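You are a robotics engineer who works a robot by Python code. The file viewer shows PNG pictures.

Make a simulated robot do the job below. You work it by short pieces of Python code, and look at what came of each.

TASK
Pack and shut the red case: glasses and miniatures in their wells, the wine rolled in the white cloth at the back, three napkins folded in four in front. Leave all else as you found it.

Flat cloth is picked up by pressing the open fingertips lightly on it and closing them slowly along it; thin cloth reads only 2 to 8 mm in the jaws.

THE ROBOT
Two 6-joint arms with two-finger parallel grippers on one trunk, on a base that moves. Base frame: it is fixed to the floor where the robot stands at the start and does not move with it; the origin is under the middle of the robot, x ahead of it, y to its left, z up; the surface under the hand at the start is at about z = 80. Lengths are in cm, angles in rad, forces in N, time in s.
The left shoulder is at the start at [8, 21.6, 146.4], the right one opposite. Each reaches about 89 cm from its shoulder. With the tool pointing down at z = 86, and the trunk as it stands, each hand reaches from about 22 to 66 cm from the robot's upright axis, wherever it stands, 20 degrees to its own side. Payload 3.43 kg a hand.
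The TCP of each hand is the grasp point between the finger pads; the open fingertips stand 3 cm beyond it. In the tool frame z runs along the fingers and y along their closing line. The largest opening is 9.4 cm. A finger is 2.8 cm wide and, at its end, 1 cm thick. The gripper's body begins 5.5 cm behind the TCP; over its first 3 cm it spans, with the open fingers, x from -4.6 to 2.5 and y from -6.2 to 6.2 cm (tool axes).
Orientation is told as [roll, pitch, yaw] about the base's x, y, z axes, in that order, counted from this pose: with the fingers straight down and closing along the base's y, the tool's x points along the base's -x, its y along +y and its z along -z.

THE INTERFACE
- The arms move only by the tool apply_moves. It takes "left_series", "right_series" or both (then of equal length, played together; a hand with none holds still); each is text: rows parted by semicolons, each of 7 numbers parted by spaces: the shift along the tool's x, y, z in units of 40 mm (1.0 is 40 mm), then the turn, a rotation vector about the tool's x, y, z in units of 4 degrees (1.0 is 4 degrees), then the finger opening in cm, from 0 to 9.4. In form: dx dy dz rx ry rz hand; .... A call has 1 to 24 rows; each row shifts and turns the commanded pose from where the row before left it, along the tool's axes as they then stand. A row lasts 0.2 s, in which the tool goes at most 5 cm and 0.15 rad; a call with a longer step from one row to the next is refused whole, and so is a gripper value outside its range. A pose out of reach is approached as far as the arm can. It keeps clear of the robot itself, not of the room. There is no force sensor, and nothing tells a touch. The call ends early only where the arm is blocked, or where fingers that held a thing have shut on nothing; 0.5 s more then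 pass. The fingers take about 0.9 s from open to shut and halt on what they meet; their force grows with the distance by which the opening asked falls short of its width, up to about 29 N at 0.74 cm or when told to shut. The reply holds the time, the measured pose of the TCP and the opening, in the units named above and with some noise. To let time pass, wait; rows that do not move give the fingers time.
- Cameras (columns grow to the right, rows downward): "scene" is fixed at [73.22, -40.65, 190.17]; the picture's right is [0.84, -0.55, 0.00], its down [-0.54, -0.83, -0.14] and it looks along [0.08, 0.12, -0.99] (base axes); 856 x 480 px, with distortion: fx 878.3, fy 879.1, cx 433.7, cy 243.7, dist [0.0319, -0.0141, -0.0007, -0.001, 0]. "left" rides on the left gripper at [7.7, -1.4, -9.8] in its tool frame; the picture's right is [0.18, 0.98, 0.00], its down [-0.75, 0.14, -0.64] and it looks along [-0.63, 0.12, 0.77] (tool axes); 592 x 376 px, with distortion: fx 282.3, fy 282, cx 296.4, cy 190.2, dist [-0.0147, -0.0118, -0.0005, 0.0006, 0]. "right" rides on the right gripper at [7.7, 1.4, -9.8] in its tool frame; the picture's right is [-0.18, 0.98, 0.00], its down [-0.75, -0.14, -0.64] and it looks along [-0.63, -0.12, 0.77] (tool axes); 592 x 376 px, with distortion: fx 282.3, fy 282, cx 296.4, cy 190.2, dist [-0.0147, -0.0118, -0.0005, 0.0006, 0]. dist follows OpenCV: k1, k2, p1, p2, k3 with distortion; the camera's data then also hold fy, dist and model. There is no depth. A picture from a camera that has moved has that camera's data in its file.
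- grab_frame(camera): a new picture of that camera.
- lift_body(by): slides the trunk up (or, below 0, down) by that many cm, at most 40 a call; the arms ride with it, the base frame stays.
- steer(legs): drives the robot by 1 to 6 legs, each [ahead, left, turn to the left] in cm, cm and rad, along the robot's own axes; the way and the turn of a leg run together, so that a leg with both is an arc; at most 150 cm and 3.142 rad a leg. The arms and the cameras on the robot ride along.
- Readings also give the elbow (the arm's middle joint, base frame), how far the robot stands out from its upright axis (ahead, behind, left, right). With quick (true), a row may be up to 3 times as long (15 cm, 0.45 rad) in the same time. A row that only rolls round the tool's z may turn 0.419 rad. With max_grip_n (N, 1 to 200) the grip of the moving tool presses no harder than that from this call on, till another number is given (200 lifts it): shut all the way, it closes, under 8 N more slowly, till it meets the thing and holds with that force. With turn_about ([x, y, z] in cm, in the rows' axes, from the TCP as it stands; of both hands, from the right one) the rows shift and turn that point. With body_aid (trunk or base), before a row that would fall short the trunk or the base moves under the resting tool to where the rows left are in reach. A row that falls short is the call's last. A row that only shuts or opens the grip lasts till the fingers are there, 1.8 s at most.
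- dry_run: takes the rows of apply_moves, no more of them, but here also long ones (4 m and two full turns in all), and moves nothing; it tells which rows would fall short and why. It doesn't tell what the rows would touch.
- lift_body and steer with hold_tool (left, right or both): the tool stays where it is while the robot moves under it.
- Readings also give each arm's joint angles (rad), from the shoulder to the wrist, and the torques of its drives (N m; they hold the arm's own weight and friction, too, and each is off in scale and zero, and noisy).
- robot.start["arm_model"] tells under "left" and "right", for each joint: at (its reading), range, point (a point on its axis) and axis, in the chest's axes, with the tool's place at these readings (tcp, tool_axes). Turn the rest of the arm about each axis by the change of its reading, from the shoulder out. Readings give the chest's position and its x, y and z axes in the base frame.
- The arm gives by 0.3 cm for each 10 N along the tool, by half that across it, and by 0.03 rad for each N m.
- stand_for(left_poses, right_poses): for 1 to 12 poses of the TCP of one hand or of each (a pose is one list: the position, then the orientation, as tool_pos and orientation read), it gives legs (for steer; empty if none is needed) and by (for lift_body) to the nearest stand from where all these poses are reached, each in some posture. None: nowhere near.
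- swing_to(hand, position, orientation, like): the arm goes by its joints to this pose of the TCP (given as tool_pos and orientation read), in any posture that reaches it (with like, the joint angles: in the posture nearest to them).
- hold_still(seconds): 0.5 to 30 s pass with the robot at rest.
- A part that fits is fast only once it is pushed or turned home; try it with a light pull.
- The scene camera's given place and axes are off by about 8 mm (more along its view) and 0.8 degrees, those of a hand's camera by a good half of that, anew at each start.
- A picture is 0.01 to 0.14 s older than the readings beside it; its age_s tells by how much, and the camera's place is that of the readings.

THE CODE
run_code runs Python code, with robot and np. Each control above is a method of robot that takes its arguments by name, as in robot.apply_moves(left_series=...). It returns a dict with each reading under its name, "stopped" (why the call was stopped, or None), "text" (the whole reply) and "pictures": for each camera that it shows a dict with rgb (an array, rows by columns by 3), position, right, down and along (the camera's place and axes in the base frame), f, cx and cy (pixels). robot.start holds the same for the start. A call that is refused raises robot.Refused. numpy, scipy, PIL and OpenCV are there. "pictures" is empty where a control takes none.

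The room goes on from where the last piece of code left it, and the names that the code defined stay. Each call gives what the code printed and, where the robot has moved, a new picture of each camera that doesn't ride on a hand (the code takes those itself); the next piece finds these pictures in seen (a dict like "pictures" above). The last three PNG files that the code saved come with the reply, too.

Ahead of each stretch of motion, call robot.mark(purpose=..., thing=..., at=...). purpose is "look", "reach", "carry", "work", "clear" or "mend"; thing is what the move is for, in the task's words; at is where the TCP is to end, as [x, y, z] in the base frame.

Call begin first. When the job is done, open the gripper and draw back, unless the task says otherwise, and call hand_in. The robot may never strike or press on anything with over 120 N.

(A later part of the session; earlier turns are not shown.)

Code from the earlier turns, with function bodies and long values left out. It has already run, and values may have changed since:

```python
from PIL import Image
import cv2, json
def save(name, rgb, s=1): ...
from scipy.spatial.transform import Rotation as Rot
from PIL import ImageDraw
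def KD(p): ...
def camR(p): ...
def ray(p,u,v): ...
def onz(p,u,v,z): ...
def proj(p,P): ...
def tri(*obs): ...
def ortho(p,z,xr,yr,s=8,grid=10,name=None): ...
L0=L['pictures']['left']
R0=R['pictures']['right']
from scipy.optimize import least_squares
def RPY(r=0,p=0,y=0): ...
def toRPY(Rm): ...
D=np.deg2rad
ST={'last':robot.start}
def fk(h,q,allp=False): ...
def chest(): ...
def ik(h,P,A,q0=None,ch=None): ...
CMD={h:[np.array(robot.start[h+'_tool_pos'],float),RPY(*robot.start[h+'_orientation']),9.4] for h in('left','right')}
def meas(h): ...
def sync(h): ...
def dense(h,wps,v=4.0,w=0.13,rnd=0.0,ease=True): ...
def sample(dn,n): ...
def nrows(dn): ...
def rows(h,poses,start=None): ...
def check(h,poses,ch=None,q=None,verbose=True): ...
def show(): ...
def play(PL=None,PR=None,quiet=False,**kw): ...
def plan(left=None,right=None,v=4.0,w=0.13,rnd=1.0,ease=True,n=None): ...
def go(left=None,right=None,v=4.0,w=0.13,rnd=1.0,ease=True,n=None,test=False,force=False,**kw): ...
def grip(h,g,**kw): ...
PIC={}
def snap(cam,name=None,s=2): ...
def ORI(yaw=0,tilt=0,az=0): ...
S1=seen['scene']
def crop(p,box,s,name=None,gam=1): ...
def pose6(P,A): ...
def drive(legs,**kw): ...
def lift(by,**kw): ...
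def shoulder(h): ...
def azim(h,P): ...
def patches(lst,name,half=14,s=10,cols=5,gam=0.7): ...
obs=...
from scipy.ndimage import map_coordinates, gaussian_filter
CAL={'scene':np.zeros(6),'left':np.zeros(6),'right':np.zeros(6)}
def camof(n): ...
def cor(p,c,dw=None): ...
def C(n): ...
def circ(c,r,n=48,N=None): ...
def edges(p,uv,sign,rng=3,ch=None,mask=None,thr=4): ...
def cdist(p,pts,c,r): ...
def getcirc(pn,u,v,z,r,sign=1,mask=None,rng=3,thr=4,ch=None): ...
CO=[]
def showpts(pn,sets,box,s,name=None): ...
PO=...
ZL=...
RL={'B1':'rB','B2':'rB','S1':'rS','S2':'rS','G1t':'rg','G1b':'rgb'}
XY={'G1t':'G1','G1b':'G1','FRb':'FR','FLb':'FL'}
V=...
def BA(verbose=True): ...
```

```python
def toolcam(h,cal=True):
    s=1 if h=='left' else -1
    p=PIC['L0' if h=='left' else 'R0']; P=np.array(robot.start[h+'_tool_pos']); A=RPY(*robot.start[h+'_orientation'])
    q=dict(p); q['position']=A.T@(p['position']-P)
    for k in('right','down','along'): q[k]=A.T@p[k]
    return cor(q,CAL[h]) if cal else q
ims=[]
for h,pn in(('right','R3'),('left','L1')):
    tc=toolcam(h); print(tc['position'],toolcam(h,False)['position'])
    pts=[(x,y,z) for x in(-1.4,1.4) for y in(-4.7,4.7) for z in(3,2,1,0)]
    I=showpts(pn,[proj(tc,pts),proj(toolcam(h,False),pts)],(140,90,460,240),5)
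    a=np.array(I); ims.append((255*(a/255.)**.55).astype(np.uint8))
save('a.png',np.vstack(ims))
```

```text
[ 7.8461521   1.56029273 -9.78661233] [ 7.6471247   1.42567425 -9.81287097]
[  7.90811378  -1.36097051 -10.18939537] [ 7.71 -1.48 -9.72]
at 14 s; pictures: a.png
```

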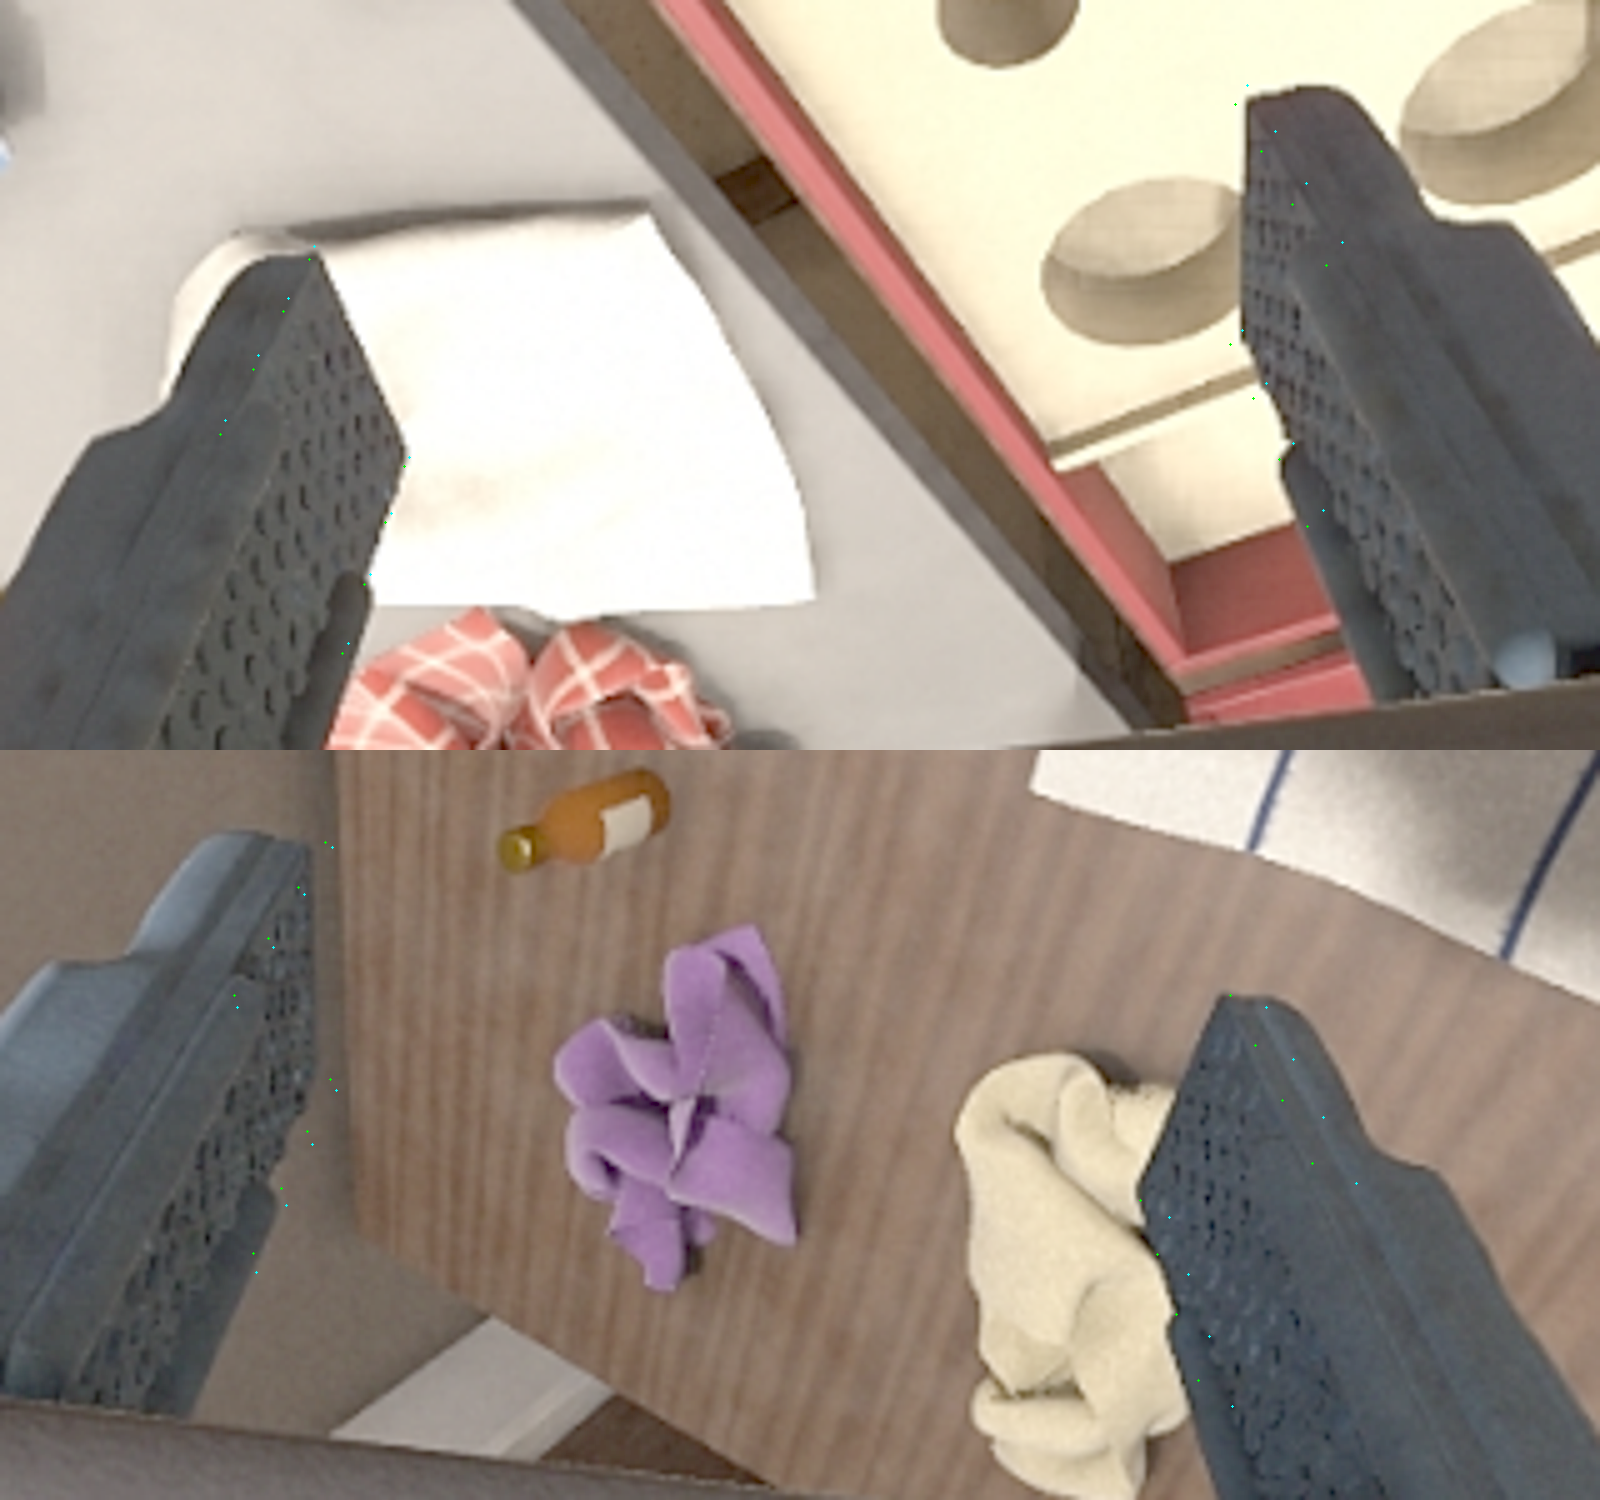

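```python
FT={'right':[((1.4,-4.7,3),(203.5,140.3)),((-1.4,-4.7,3),(221.1,180.5)),((1.4,4.7,3),(388.9,109.3)),((-1.4,4.7,3),(387.9,156.7))],
    'left':[((1.4,-4.7,3),(201.1,108.5)),((-1.4,-4.7,3),(200.7,159.5)),((1.4,4.7,3),(383.9,138.9)),((-1.4,4.7,3),(367.1,177.5))]}
TC0={}
for h,s in(('left',1),('right',-1)):
    q=toolcam(h,False); q['position']=np.array([7.7,-1.4*s,-9.8]); TC0[h]=q
import inspect
_src='''
        for h in FT:
            tc=cor(TC0[h],Q['cal_'+h]); d=proj(tc,[np.array(a)*np.array([Q['fs'][0],Q['fs'][1],1]) for a,b in FT[h]])-np.array([b for a,b in FT[h]]); r.append(d.ravel()/1.2)
            if rep: print(h,np.round(d,1).tolist())
        r.append((Q['fs']-1)/[.04,.005])
'''
V['fs']=np.array([1.,1.])
def BA(verbose=True):
    P={k:np.atleast_1d(np.array(v,float)) for k,v in V.items()}
    for k in CAL: P['cal_'+k]=CAL[k].copy()
    for pn,u,v,l in PO:
        P.setdefault('xy_'+XY.get(l,l),onz(C(pn),u,v,float(P[ZL[l]][0]))[:2])
    for pn,l,e in CO:
        P.setdefault('xy_'+XY.get(l,l),onz(C(pn),*e.mean(0),float(P[ZL[l]][0]))[:2])
    ims=sorted({o[0] for o in PO+CO})
    for n in ims:
        if n[0]!='S': P.setdefault('dw_'+n,np.zeros(6))
    keys=list(P); sz=np.cumsum([0]+[len(P[k]) for k in keys])
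    def un(x): return {k:x[a:b] for k,a,b in zip(keys,sz[:-1],sz[1:])}
    def f(x,rep=False):
        Q=un(x); cams={n:cor(PIC[n],Q['cal_'+camof(n)],Q.get('dw_'+n)) for n in ims}; r=[]
        for pn,u,v,l in PO:
            d=proj(cams[pn],np.r_[Q['xy_'+XY.get(l,l)],Q[ZL[l]]])[0]-[u,v]; r.append(d/.6)
            if rep and np.abs(d).max()>.9: print(pn,l,np.round(d,1),end='; ')
        for pn,l,e in CO:
            d=cdist(cams[pn],e,np.r_[Q['xy_'+XY.get(l,l)],Q[ZL[l]]],Q[RL[l]][0])+(Q['bias_'+camof(pn)][0] if ZL[l]=='zf' else 0); r.append(d/.25*np.sqrt(5/48))
            if rep and np.sqrt((d**2).mean())>.3: print(pn,l,np.round(np.sqrt((d**2).mean()),2),end='; ')
        for h in FT:
            tc=cor(TC0[h],Q['cal_'+h]); d=proj(tc,[np.array(a)*np.array([Q['fs'][0],Q['fs'][1],1]) for a,b in FT[h]])-np.array([b for a,b in FT[h]]); r.append(d.ravel()/1.2)
            if rep: print(h,np.round(d,1).tolist())
        r.append((Q['fs']-1)/[.04,.005])
        r.append(Q['cal_scene']/[.8,.8,1.5,.014,.014,.014])
        for h in('left','right'): r.append(Q['cal_'+h]/[.35,.35,.5,.007,.007,.007])
        for n in ims:
            if n[0]!='S': r.append(Q['dw_'+n]/(np.array([.05,.05,.05,.0015,.0015,.0015])*(2 if n in('R0','L0','L1') else 1)))
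        r.append((Q['zcl']-Q['zt']-.25)/.15); r+= [Q['bias_scene']/.15,Q['bias_right']/.4,Q['bias_left']/.2]
        return np.concatenate(r)
    s=least_squares(f,np.concatenate([P[k] for k in keys]),loss='soft_l1',f_scale=1.5,x_scale='jac',max_nfev=15)
    Q=un(s.x); sd=un(np.sqrt(np.diag(np.linalg.pinv(s.jac.T@s.jac))))
    if verbose: f(s.x,True); print()
    for k in keys:
        if k.startswith('cal_'): CAL[k[4:]]=Q[k]
        else: V[k]=Q[k]
        if verbose and not k.startswith('dw'): print(k,np.round(Q[k],3),'+-',np.round(sd[k].max(),2),end=' | ')
BA()
print()
print('M1 top',onz(C('S1'),141.9,202.6,88.5),'bottom',onz(C('S1'),164.2,215,V['zt'][0]))
crop(PIC['R4'],(335,175,390,245),10,'a.png')
```

```text
R4 G1b 0.78; right [[-0.3, 0.1], [0.6, 0.7], [-0.2, -0.1], [-0.4, -0.0]]
left [[-0.5, 0.1], [1.6, -3.9], [0.2, 0.1], [-0.6, 2.2]]

zc [85.017] +- 0.17 | zcl [79.901] +- 0.22 | zt [79.783] +- 0.18 | zf [83.825] +- 0.15 | zg [88.05] +- 0.15 | rB [3.041] +- 0.02 | rS [1.659] +- 0.02 | rg [2.911] +- 0.02 | rgb [2.869] +- 0.02 | bias_scene [0.011] +- 0.12 | bias_right [0.217] +- 0.1 | bias_left [0.] +- 0.2 | xy_FL [ 48.621 -14.372] +- 0.15 | xy_BL [ 82.489 -16.4  ] +- 0.23 | xy_C1 [70.106 -1.994] +- 0.2 | xy_C2 [71.803 23.313] +- 0.24 | xy_FR [ 46.158 -56.258] +- 0.13 | xy_foamB [ 68.445 -36.972] +- 0.18 | xy_B1 [ 63.219 -41.453] +- 0.15 | xy_S1 [ 54.024 -40.914] +- 0.12 | xy_S2 [ 53.46  -50.527] +- 0.12 | xy_B2 [ 62.642 -51.079] +- 0.15 | xy_G1 [ 37.058 -14.181] +- 0.12 | fs [0.983 1.002] +- 0.02 | cal_scene [ 0.049  0.238  0.59  -0.019 -0.003 -0.003] +- 0.55 | cal_left [ 0.237  0.068 -0.283  0.001 -0.001 -0.006] +- 0.13 | cal_right [ 0.038 -0.056 -0.104  0.003 -0.     0.004] +- 0.11 | 
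M1 top [56.61001648 -4.69071241 88.5       ] bottom [56.70111822 -4.49701992 79.78253677]
at 14 s; pictures: a.png
```

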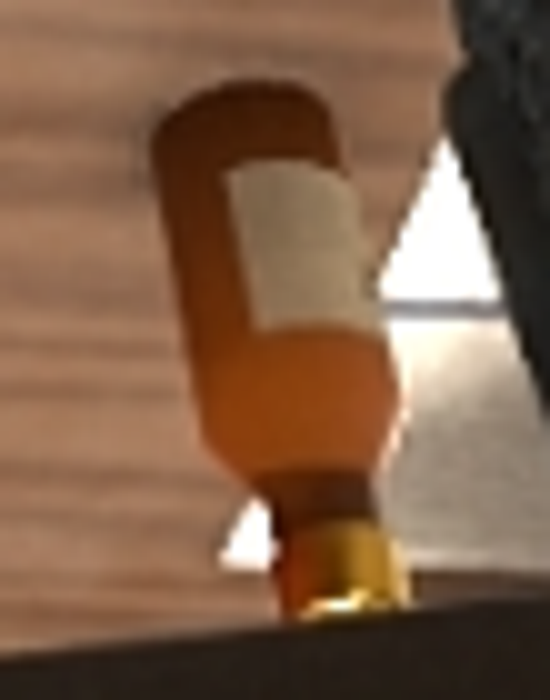

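```python
ZT=79.8
A=ORI(12,12,12); G=np.array([37.06,-14.18,87.0])
robot.mark(purpose='reach',thing='glass',at=G.tolist())
go(right=[(G-A[:,2]*6,A,8.0),(G,A,7.6)],v=3,rnd=.6,quiet=True)
grip('right',0,max_grip_n=15)
snap('right','R5',2)
```

```text
left [ 71.37  16.67 122.02] [-39.4 -37.1 103.8] g 9.4 err [-0.12  0.09  0.05] 0.002 q [-0.019, 0.276, 0.0, 2.176, -0.904, -1.892, 1.386]
right [ 37.01 -14.14  87.08] [  0.1 -11.7  12. ] g 5.92 err [-0.05  0.04  0.08] 0.006 q [-0.716, -0.365, 0.0, 1.925, -0.03, -1.358, 0.159]
t 17.0 base [11.99, -0.09, -0.352] chest [12.07, -0.0, 146.35] stopped None
at 17 s; pictures: scene, R5.png
```

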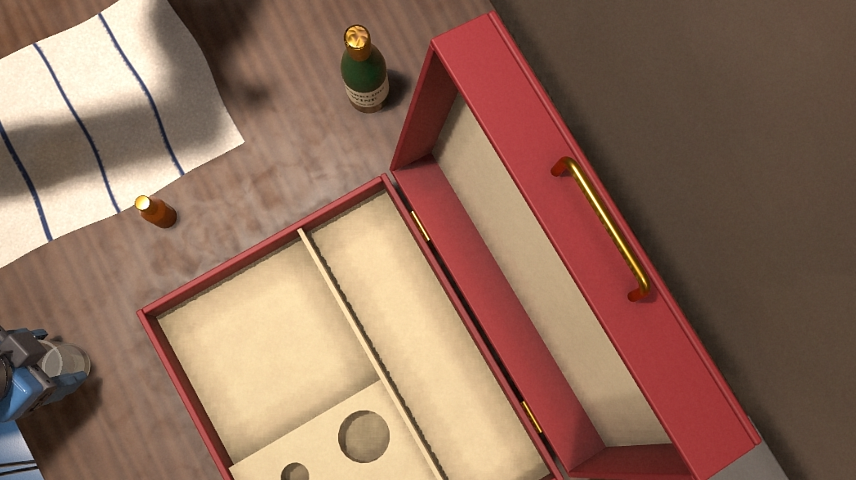

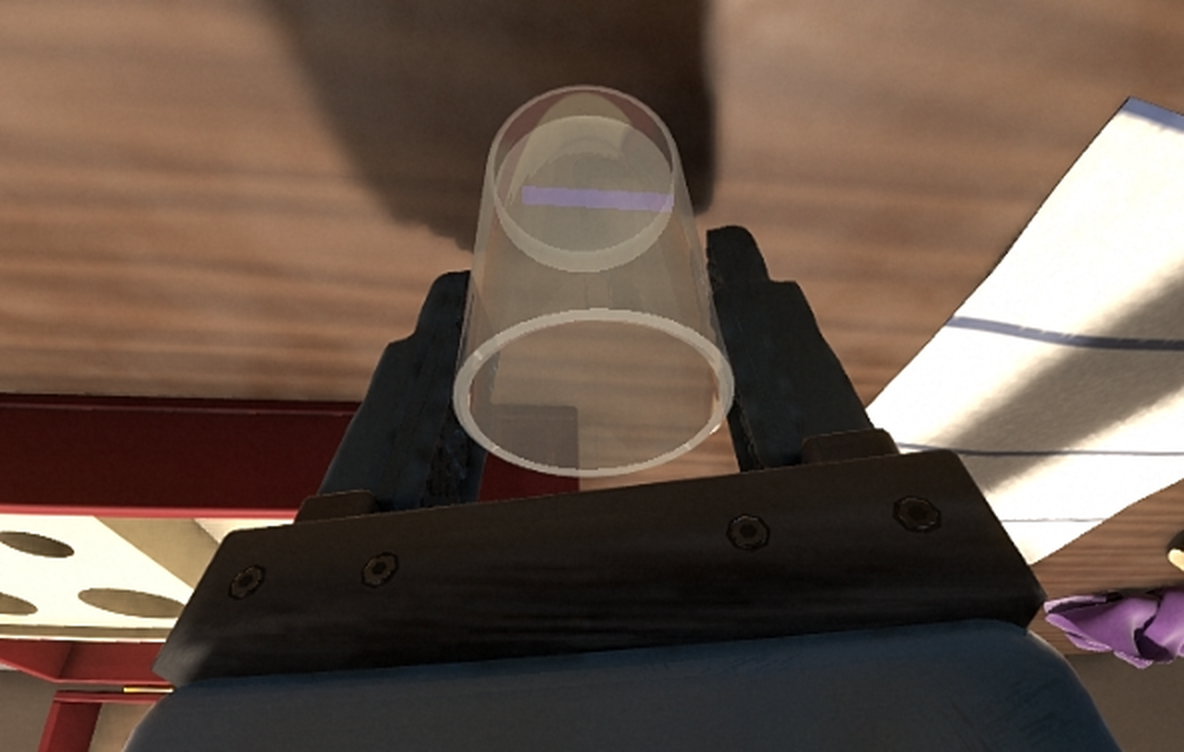

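```python
def fitc(pn,e,z,r0,fixr=False):
    p=C(pn); c=onz(p,*e.mean(0),z)
    s=least_squares(lambda x:np.r_[cdist(p,e,[x[0],x[1],z],x[2]),(x[2]-r0)*(1000 if fixr else .1)],[c[0],c[1],r0],loss='soft_l1',f_scale=.3); return s.x
et=getcirc('R5',296.5,196,V['zg'][0],2.9,-1,None,2,2); eb=getcirc('R5',291,89,ZT,2.88,-1,lambda a:a[1]<90 or a[1]>120,2,1.5)
ct=fitc('R5',et,V['zg'][0],2.9); cb=fitc('R5',eb,ZT,2.9); print(ct,cb)
P5,A5,_=meas('right')
gb=A5.T@(np.r_[cb[:2],ZT]-P5); gt=A5.T@(np.r_[ct[:2],V['zg'][0]]-P5); print('glass in tool',gb,gt)
showpts('R5',[et,eb],(200,20,400,250),4,'a.png')
A=ORI(-29,11.8,-29); W=np.r_[V['xy_B2'],85.0]; T=W-A@gb
robot.mark(purpose='carry',thing='glass',at=(T-[0,0,4.2]).tolist())
P=CMD['right'][0]
go(right=[(P+[0,0,3],None,0),(P+[1.5,-3,8],ORI(6,12,6),0),(T+[-1,1,2.6],A,0),(T,A,0)],v=4,rnd=.8)
snap('right','R6',2)
```

```text
R5 [ 37.23 -14.15   2.99] 48 0.15
R5 [ 37.34 -14.18   3.04] 23 0.21
[ 37.2282567  -14.15179932   2.98867658] [ 37.37672746 -14.16228532   3.06196101]
glass in tool [ 1.12806043 -0.11229099  7.20057331] [-0.40313592 -0.05501302 -0.90696452]
left [ 71.41  16.65 122.  ] [-39.4 -37.1 103.7] g 9.4 err [-0.08  0.07  0.03] 0.002 q [-0.019, 0.276, 0.0, 2.176, -0.904, -1.892, 1.386]
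right [ 62.35 -50.82  92.4 ] [  0.2 -12.  -29.1] g 5.9 err [-0.02 -0.02  0.12] 0.005 q [0.157, 0.527, 0.0, 1.023, 0.003, -1.339, -0.002]
t 20.3 base [11.99, -0.09, -0.352] chest [12.11, -0.02, 146.35] stopped None
at 20 s; pictures: scene, a.png, R6.png
```

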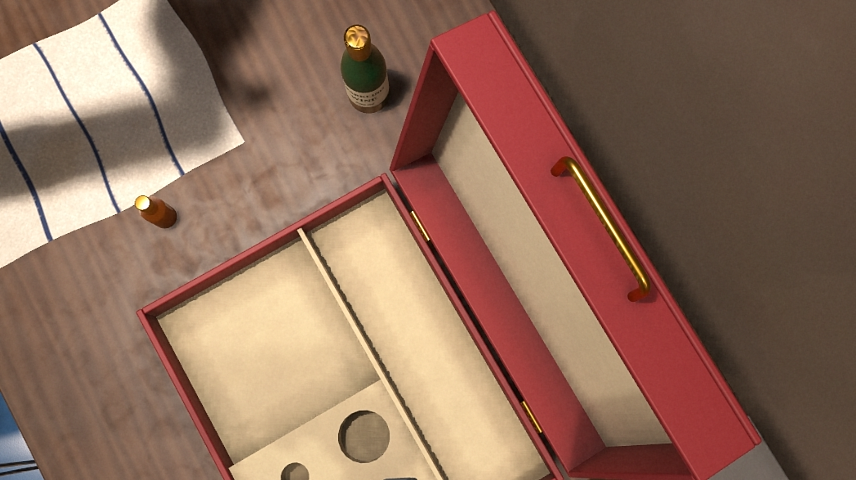

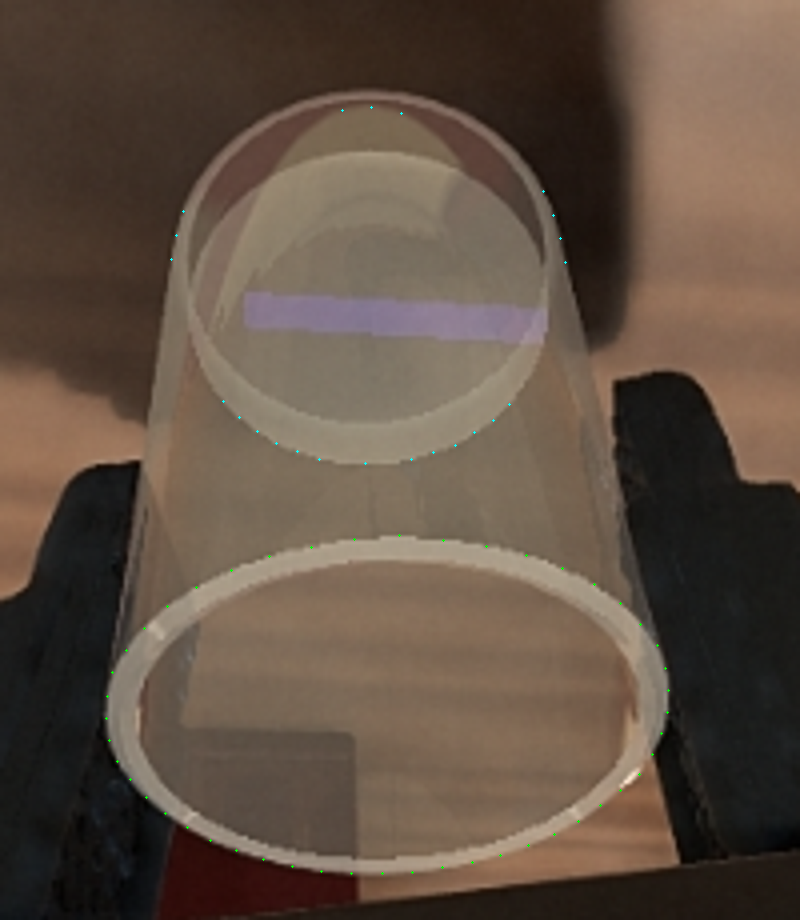

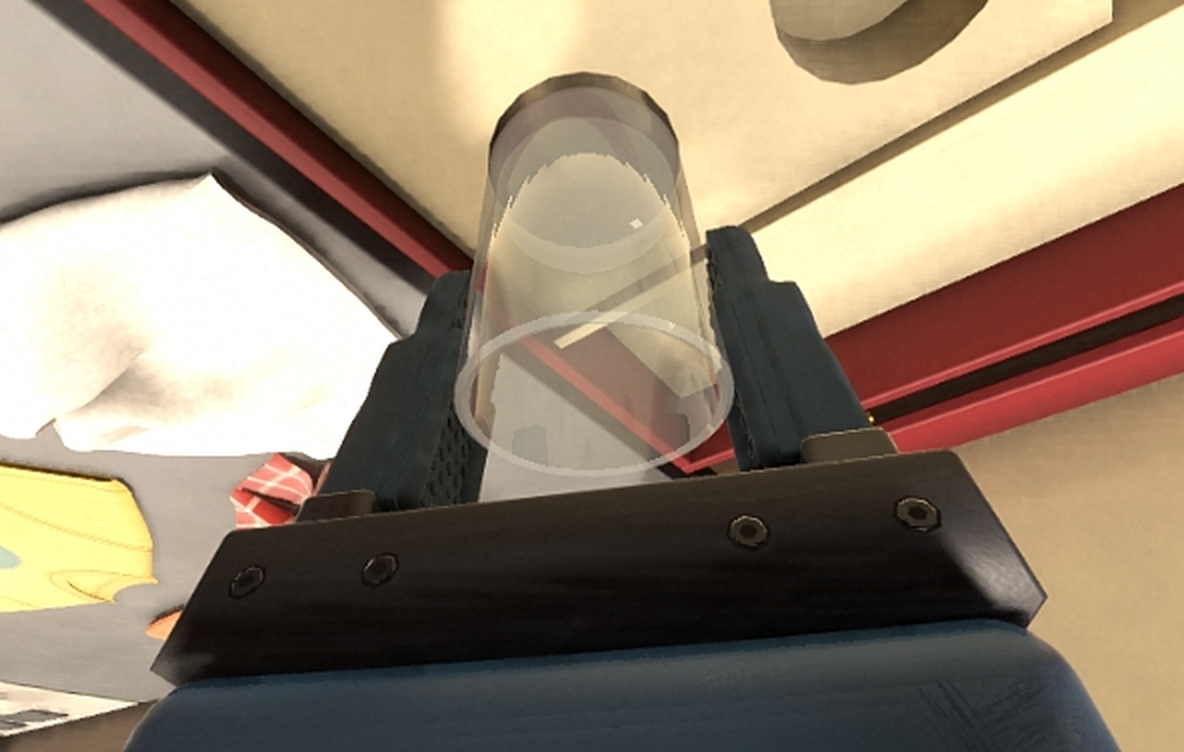

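```python
def arc(pn,c,r,sign,mask,rng=2,thr=2,ch=None,n=96):
    p=C(pn); return edges(p,proj(p,circ(c,r,n)),sign,rng,mask=mask,thr=thr,ch=ch)
eb5=arc('R5',[37.15,-14.15,ZT],2.95,-1,lambda a:a[1]<70,2.5,1.5)
print('R5 bottom',fitc('R5',eb5,ZT,2.95),fitc('R5',eb5,ZT,2.97,True))
P6,A6,_=meas('right'); zb=ZT+P6[2]-P5[2]; zf=V['zf'][0]
ew=arc('R6',np.r_[V['xy_B2'],zf],3.04,1,lambda a:a[1]<72,3,5)
print('well',fitc('R6',ew,zf,3.04),fitc('R6',ew,zf,3.06,True))
e1=arc('R6',np.r_[V['xy_B1'],zf],3.04,1,None,4,5); print('B1',fitc('R6',e1,zf,3.04))
eb6=arc('R6',np.r_[V['xy_B2']-[.15,-.08],zb],2.95,-1,lambda a:a[1]<60,2,2)
print('R6 bottom',zb,fitc('R6',eb6,zb,2.95),fitc('R6',eb6,zb,2.97,True))
I=showpts('R6',[ew,eb6],(225,20,365,150),7); J=showpts('R5',[eb5],(225,20,365,150),7)
save('a.png',np.hstack([np.array(I),np.array(J)]))
crop(PIC['R6'],(215,140,375,245),7,'b.png')
```

```text
R5 bottom [ 37.00700194 -14.1790459    2.91827217] [ 37.06706072 -14.1789541    2.96998675]
well [ 62.70999995 -51.0546093    3.06070578] [ 62.70932271 -51.05408572   3.06000038]
B1 [11.35822564  5.00091452  3.04000021]
R6 bottom 85.11999999999999 [ 37.58739702 -36.32401115 -26.11191245] [-5.86470944 -8.05446682  2.97000003]
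at 20 s; pictures: a.png, b.png
```

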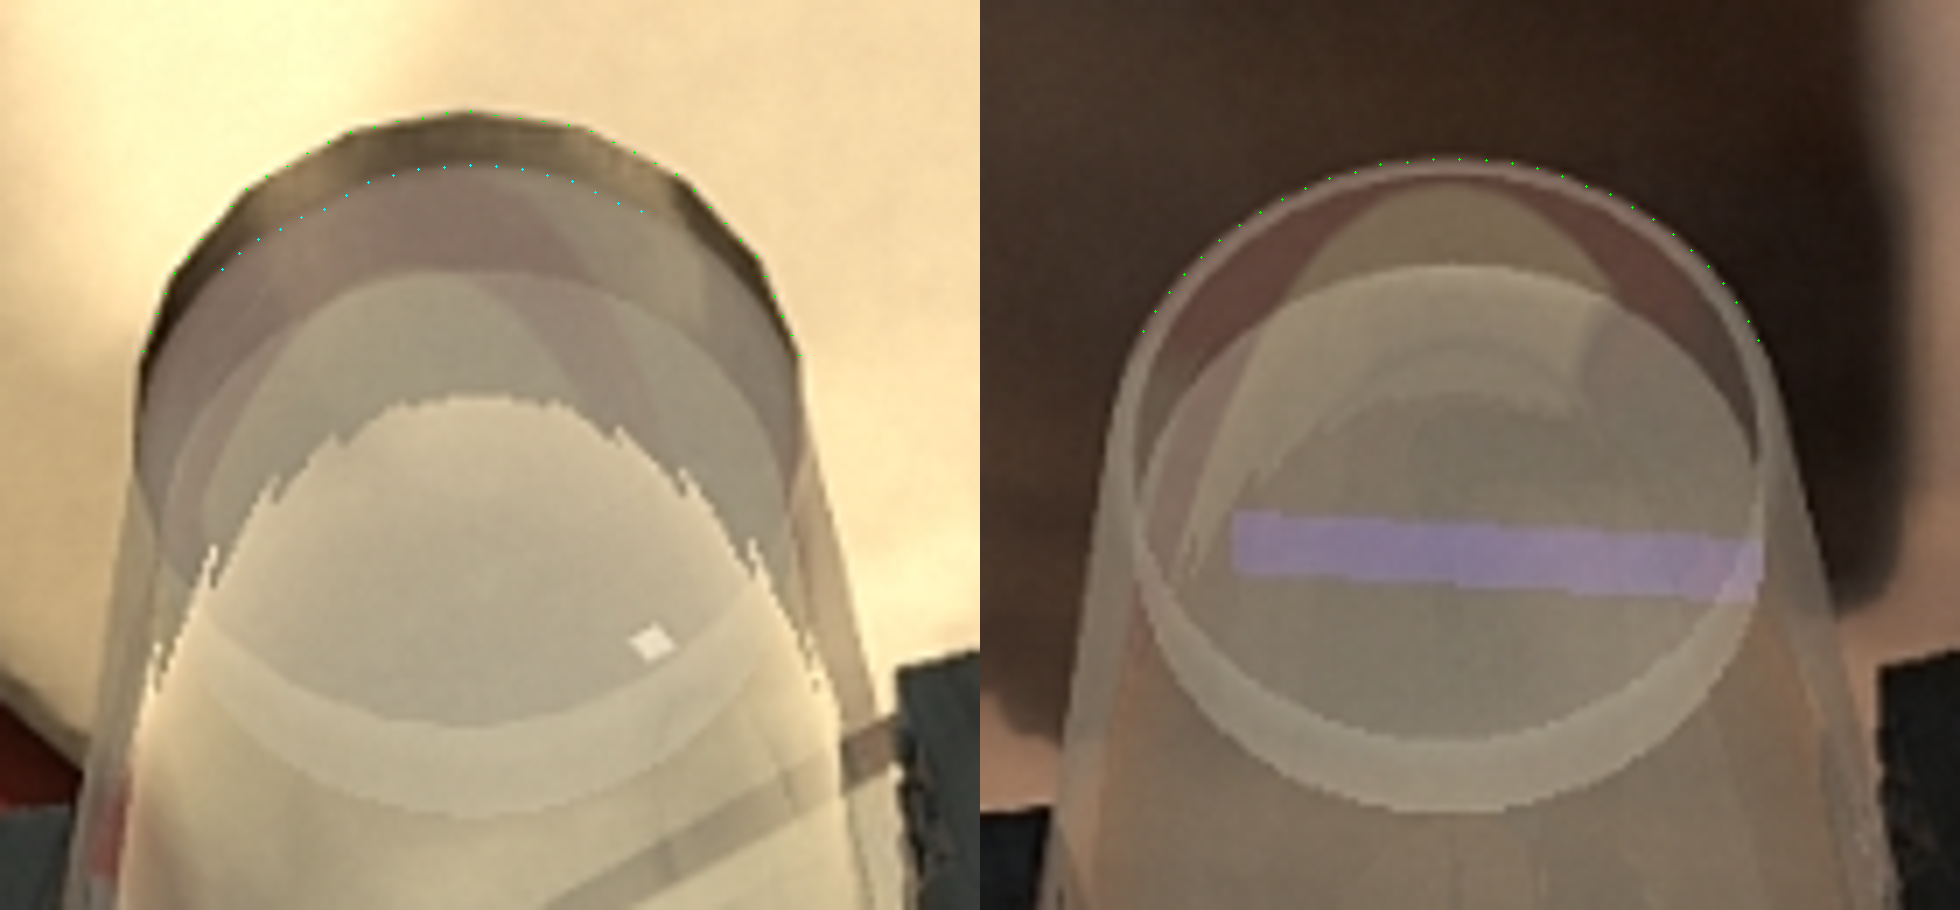

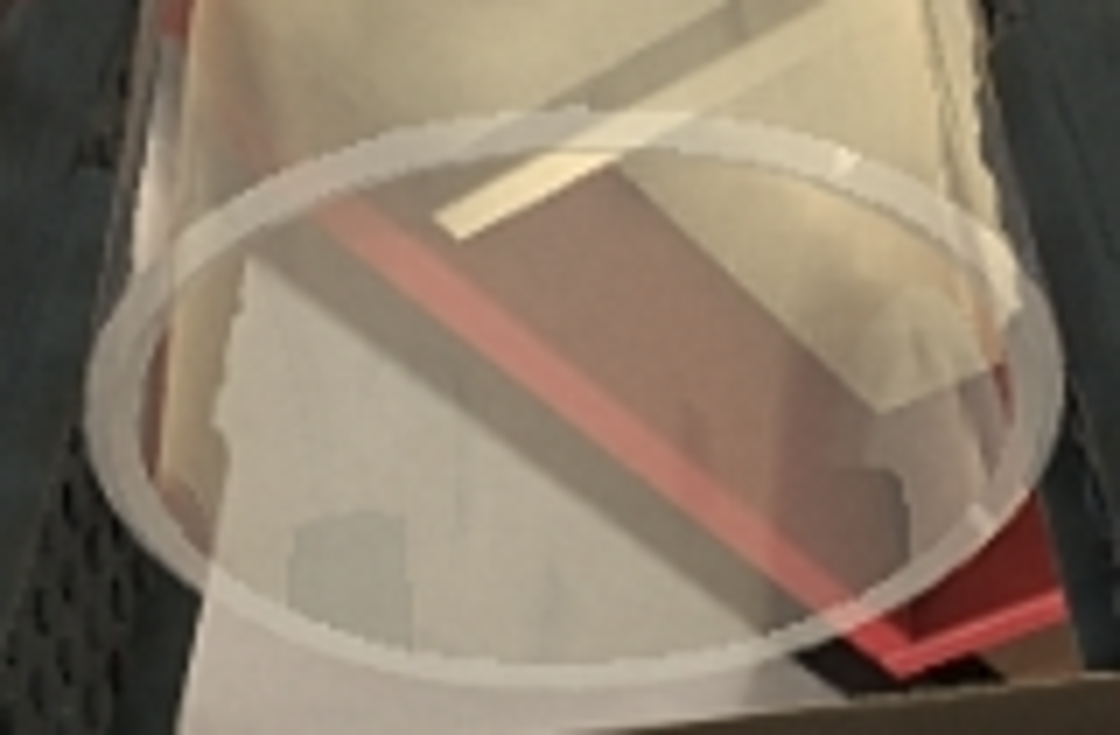

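```python
def fitc(pn,e,c,r0,fixr=False):
    p=C(pn); z=c[2]
    s=least_squares(lambda x:np.r_[cdist(p,e,[x[0],x[1],z],x[2]),(x[2]-r0)*(1000 if fixr else .1)],[c[0],c[1],r0],loss='soft_l1',f_scale=.3,x_scale=.1); return s.x
gb=A5.T@(np.array([37.01,-14.18,ZT])-P5); cpred=P6+A6@gb; print('pred',cpred)
c6=fitc('R6',eb6,cpred,2.92,True); print(c6, fitc('R6',e1,np.r_[V['xy_B1'],zf],3.06))
gtp=P6+A6@gt; et6=arc('R6',gtp,2.99,-1,lambda a:a[1]>185,2,2); print('top',gtp,fitc('R6',et6,gtp,2.99))
def insert(h,dxy,dz,steps,final=True):
    P,A,g=CMD[h]; PP=[(P+np.r_[dxy,-z],A,g) for z in steps]
    return play(PP if h=='left' else None,PP if h=='right' else None)
d=np.array([62.71,-51.055])-(c6[:2]+cpred[:2])/2; print('corr',d)
```

```text
pred [ 62.36246385 -50.85540905  85.11998689]
[ 62.48298642 -50.87652105   2.91999748] [ 63.25308668 -41.37086189   3.07532312]
top [ 62.50166415 -50.97155276  93.37064895] [ 62.59472326 -50.99320894   2.99103904]
corr [ 0.28727486 -0.18903495]
at 20 s; pictures: none, as the robot has not moved
```

```python
insert('right',[0.23,-0.18],0,[0.4,0.8,1.2,1.55,1.85])
print(ST['last']['right_joint torques'])
snap('right','R7',1); crop(PIC['R7'],(215,10,375,245),4,'R7.png')
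```

```text
left [ 71.41  16.64 122.  ] [-39.4 -37.1 103.8] g 9.4 err [-0.08  0.06  0.03] 0.002 q [-0.019, 0.276, 0.0, 2.176, -0.904, -1.892, 1.386]
right [ 62.61 -50.93  90.46] [  0.3 -11.9 -29. ] g 5.9 err [0.01 0.05 0.03] 0.005 q [0.157, 0.552, 0.0, 0.918, 0.005, -1.262, -0.002]
t 21.8 base [11.99, -0.09, -0.352] chest [12.12, -0.03, 146.35] stopped None
[-1.0, 21.44, -0.5, 8.07, 0.21, 0.18, 0.06]
at 22 s; pictures: scene, R7.png
```

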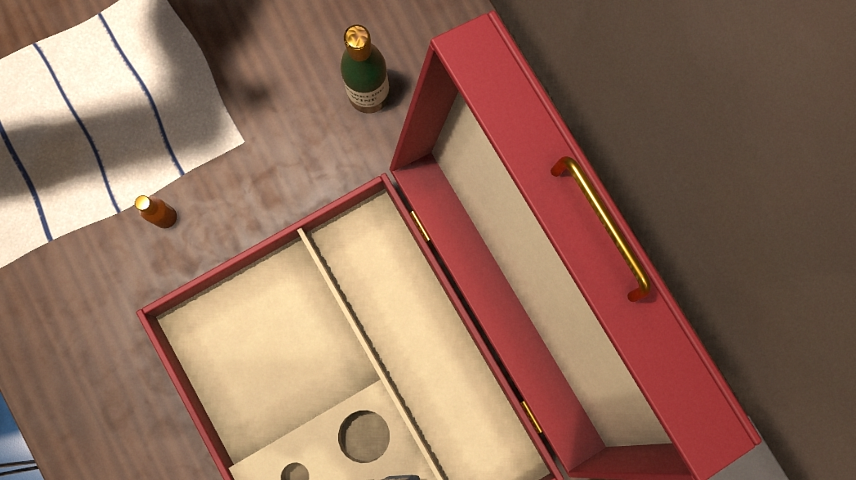

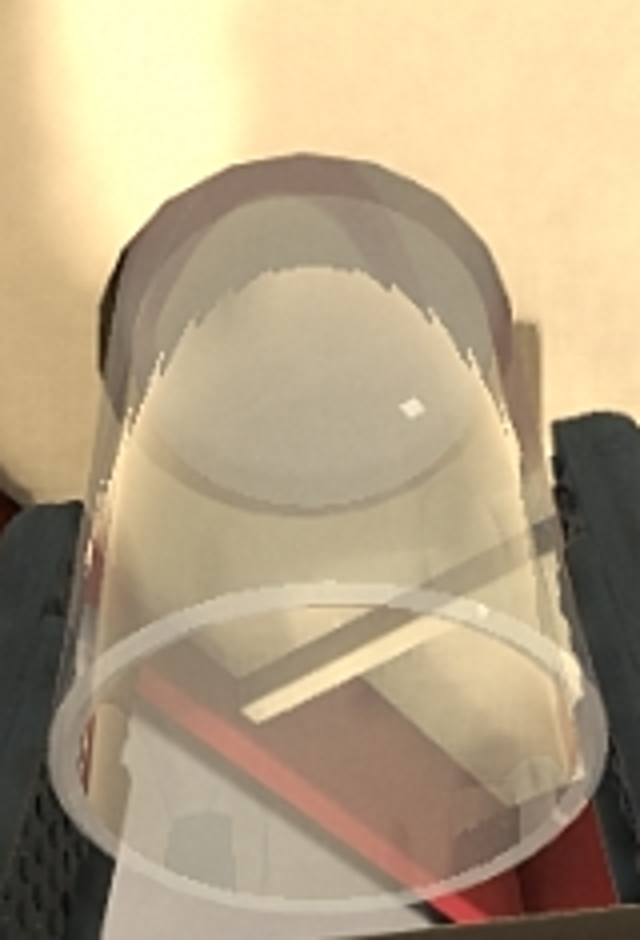

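```python
pts=np.array([[620,533],[680,537],[730,521],[775,482]])/5+[300-.5,10-.5]
s=least_squares(lambda z:cdist(C('R3'),pts,np.r_[V['xy_B1'],z],3.05),[81.]); print(s.x,s.fun)
pts=np.array([[270,668],[330,677],[380,665],[420,637]])/5+[300-.5,10-.5]
s2=least_squares(lambda z:cdist(C('R3'),pts,np.r_[V['xy_B2'],z],3.05),[81.]); print(s2.x,s2.fun)
pts=np.array([[560,195],[590,193],[625,175],[655,140]])/5+[300-.5,10-.5]
s3=least_squares(lambda z:cdist(C('R3'),pts,np.r_[V['xy_S1'],z],1.66),[81.]); print(s3.x,s3.fun)
ZW=float(s.x[0]+s2.x[0])/2
dz=(meas('right')[0][2]-P5[2]+ZT)-ZW; print(dz)
assert 1.5<dz<3.2
insert('right',[0,0],0,list(np.linspace(0,dz,5)[1:]))
print(ST['last']['right_joint torques'])
```

```text
[80.91828086] [-0.45634087  0.20393979  0.5842699  -0.45014072]
[80.82614956] [ 0.03402017 -0.17404643  0.08631933  0.06603212]
[80.6526524] [ 0.66155042  0.40668011 -0.10119272 -0.79799283]
2.3077847879615234
left [ 71.41  16.65 122.  ] [-39.4 -37.1 103.8] g 9.4 err [-0.08  0.07  0.03] 0.002 q [-0.019, 0.276, 0.0, 2.176, -0.904, -1.892, 1.386]
right [ 62.56 -50.92  88.14] [  0.3 -11.9 -29. ] g 5.9 err [-0.04  0.06  0.02] 0.005 q [0.157, 0.578, 0.0, 0.798, 0.005, -1.168, -0.003]
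t 23.1 base [11.99, -0.09, -0.352] chest [12.12, -0.02, 146.35] stopped None
[-0.94, 22.05, -0.43, 7.8, 0.22, 0.2, 0.07]
at 23 s; pictures: scene
```

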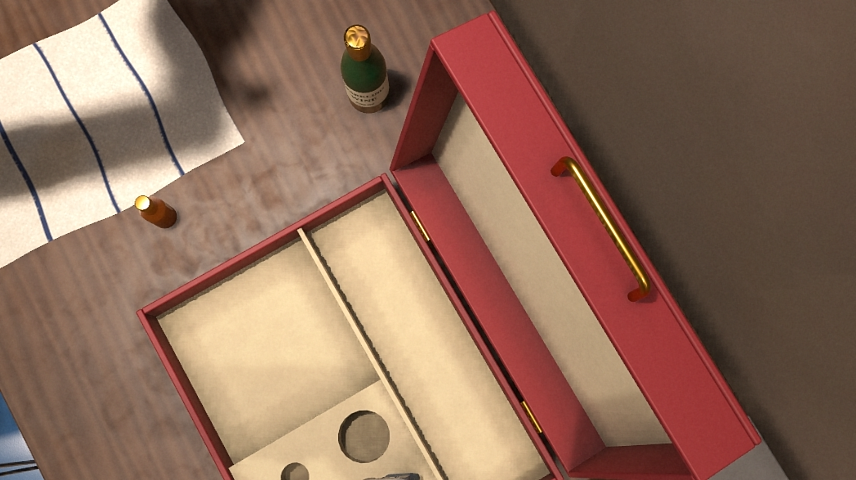

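```python
P,A,_=CMD['right']
robot.mark(purpose='clear',thing='glass',at=(P+[0,0,7]).tolist())
grip('right',7.4,quiet=True)
M1=np.array([56.7,-4.5,ZT+6.8]); A1=ORI(22,3,22)
robot.mark(purpose='reach',thing='miniature',at=M1.tolist())
go(right=[(P+[-.8,.4,7.5],A,7.4),(M1+[-1,-6,10],ORI(17,4,17),6),(M1+[-.5,-.2,7.5],A1,5.5)],v=4.4,rnd=.8)
snap('right','R8',2)
```

```text
left [ 71.39  16.68 122.  ] [-39.4 -37.1 103.8] g 9.4 err [-0.1   0.1   0.03] 0.002 q [-0.019, 0.276, 0.0, 2.176, -0.904, -1.892, 1.386]
right [56.18 -4.55 94.2 ] [ 0.1 -2.9 21.9] g 5.6 err [-0.02  0.15  0.1 ] 0.003 q [-0.747, 0.314, 0.0, 1.424, 0.002, -1.688, 0.014]
t 27.2 base [11.99, -0.09, -0.352] chest [12.1, 0.01, 146.35] stopped None
at 27 s; pictures: scene, R8.png
```

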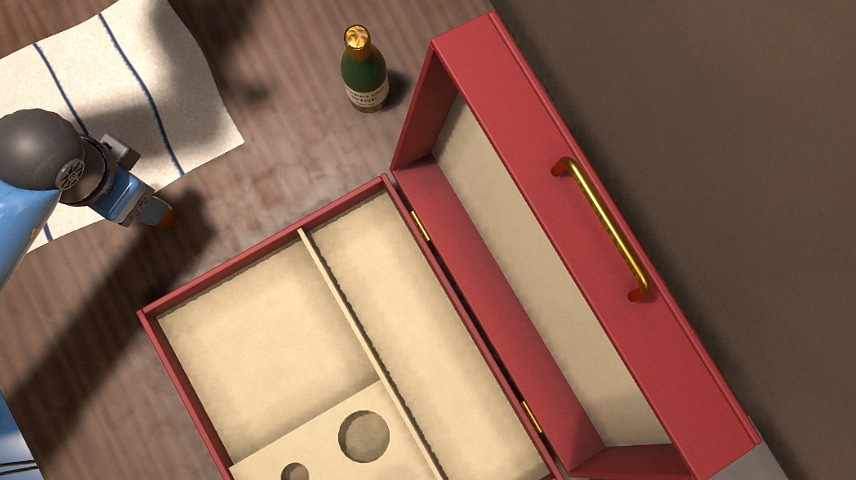

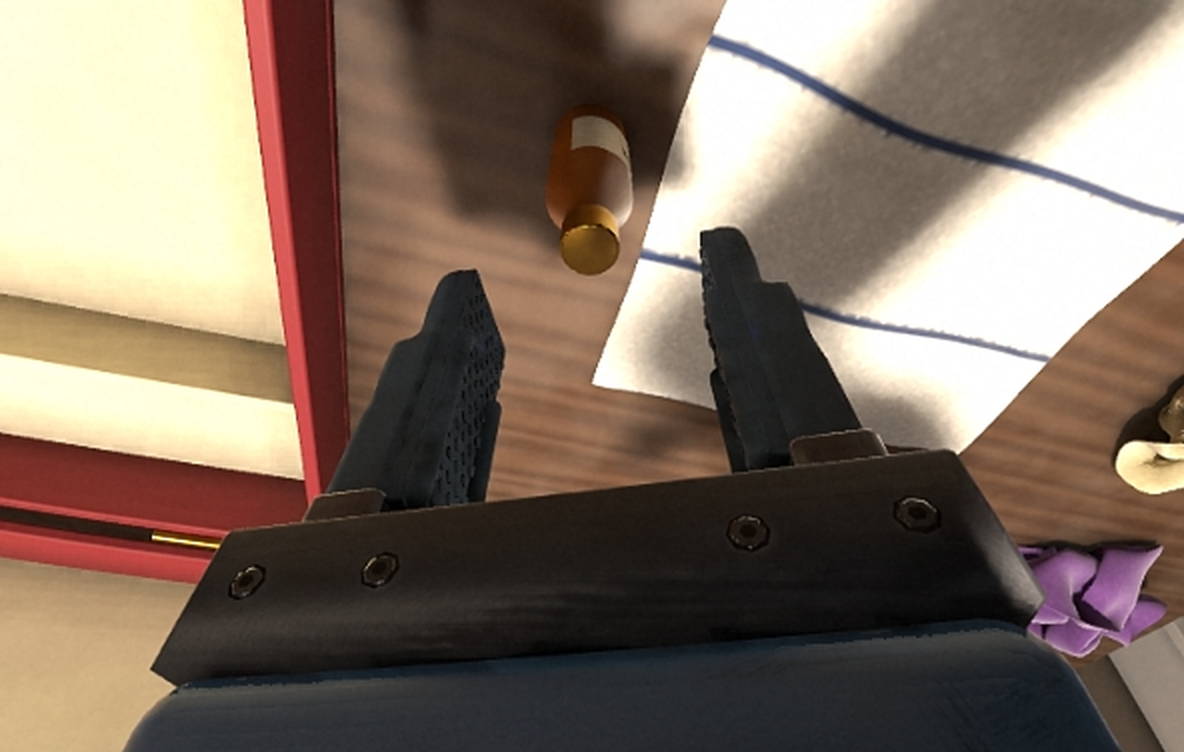

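```python
X,e=tri((C('R8'),294.3,123.8),(C('S1'),141.9,202.6)); print(X,e)
def overlay(pn,circles,box,s,name=None,gam=.7):
    I=crop(PIC[pn],box,s,gam=gam); d=ImageDraw.Draw(I)
    for k,(c,r) in enumerate(circles):
        for u,v in proj(C(pn),circ(c,r,40)):
            x=(u-box[0]+.5)*s;y=(v-box[1]+.5)*s; d.ellipse([x-1,y-1,x+1,y+1],fill=[(0,255,0),(0,255,255),(255,0,255),(255,255,0)][k%4])
    if name: I.save(name)
    return I
overlay('R8',[(X,.88),(np.r_[X[:2],ZT],1.5),(np.r_[X[:2],ZT+5.5],1.5)],(255,40,335,150),7,'a.png')
HM=X[2]-ZT
assert np.linalg.norm(X[:2]-M1[:2])<.6
M1[:2]=X[:2]
go(right=[(M1+[0,0,4],A1,5.2),(M1,A1,4.6)],v=3,rnd=.5,quiet=True)
grip('right',0,max_grip_n=15)
snap('right','R9',1); P9,A9,_=meas('right')
overlay('R9',[(X,.88),(np.r_[X[:2],ZT],1.5),(np.r_[X[:2],ZT+5.5],1.5)],(235,20,365,250),4,'R9.png')
```

```text
[56.57785652 -4.58539959 88.26792184] [0.02, 0.02]
left [ 71.39  16.68 122.  ] [-39.4 -37.1 103.8] g 9.4 err [-0.1   0.1   0.03] 0.002 q [-0.019, 0.276, 0.0, 2.176, -0.904, -1.892, 1.386]
right [56.51 -4.53 86.73] [-0.2 -3.  21.9] g 2.92 err [-0.07  0.06  0.13] 0.004 q [-0.747, 0.34, 0.0, 1.15, -0.003, -1.44, 0.014]
t 29.8 base [11.99, -0.09, -0.352] chest [12.1, 0.01, 146.35] stopped None
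at 30 s; pictures: scene, a.png, R9.png
```

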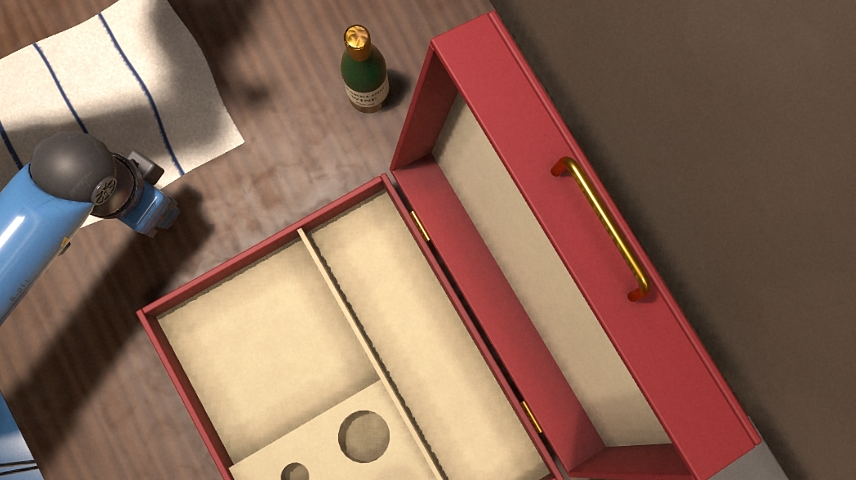

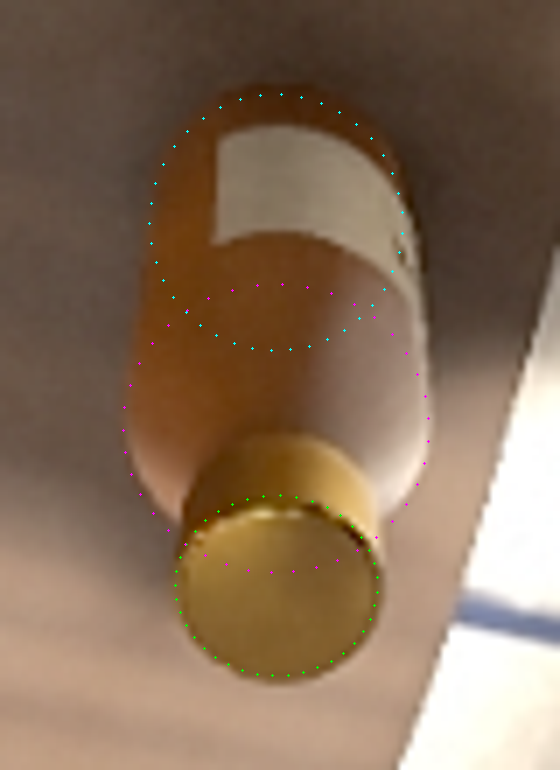

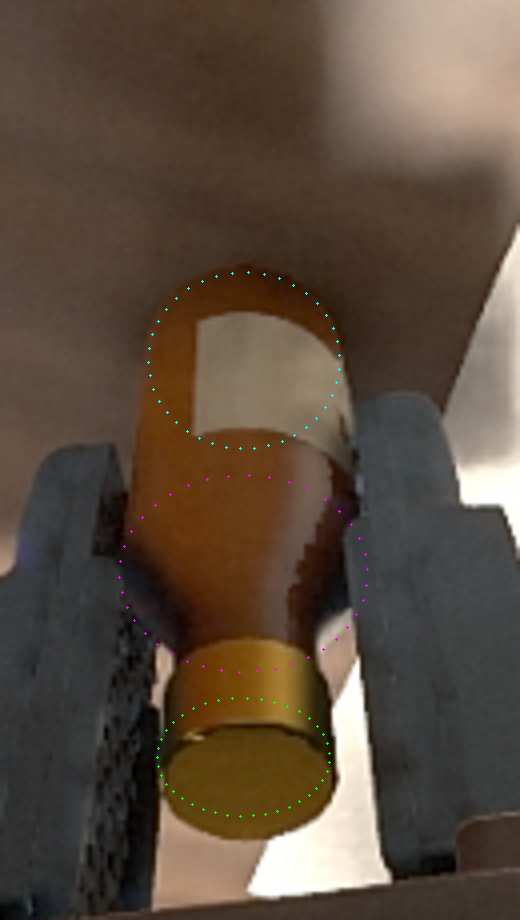

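```python
mb=A9.T@(np.r_[X[:2]-.08*np.array([np.cos(D(22)),np.sin(D(22))]),ZT]-P9)
A=ORI(-33,3,-33); T=np.r_[V['xy_S2']+[.05,.03],84.8]-A@mb
robot.mark(purpose='carry',thing='miniature',at=(T-[0,0,4]).tolist())
P=CMD['right'][0]
go(right=[(P+[0,0,3],None,0),(P+[-.3,-3,8],ORI(18,3,18),0),(T+[0,2,2.8],A,0),(T,A,0)],v=4.2,rnd=.8)
snap('right','R10',2); P10,A10,_=meas('right')
cb=P10+A10@mb; print(cb)
ew=arc('R10',np.r_[V['xy_S2'],zf],1.66,1,lambda a:a[1]<proj(C('R10'),np.r_[V['xy_S2'],zf])[0,1]-3,3,5)
print('well',fitc('R10',ew,np.r_[V['xy_S2'],zf],1.67),fitc('R10',ew,np.r_[V['xy_S2'],zf],1.67,True))
overlay('R10',[(cb,1.5),(np.r_[V['xy_S2'],zf],1.67)],(255,60,340,150),9,'a.png',gam=.8)
```

```text
left [ 71.4   16.65 122.  ] [-39.4 -37.1 103.8] g 9.4 err [-0.09  0.07  0.03] 0.002 q [-0.019, 0.276, 0.0, 2.176, -0.904, -1.892, 1.386]
right [ 53.53 -50.4   91.78] [  0.1  -3.  -33.1] g 2.92 err [-0.04  0.07  0.05] 0.003 q [0.236, 0.37, 0.0, 1.265, 0.002, -1.583, -0.009]
t 33.0 base [11.99, -0.09, -0.352] chest [12.11, -0.02, 146.35] stopped None
[ 53.47535705 -50.41481837  84.84970259]
well [ 53.39422731 -50.38953148   1.65085417] [ 53.41261645 -50.4056071    1.66997282]
at 33 s; pictures: scene, R10.png, a.png
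```

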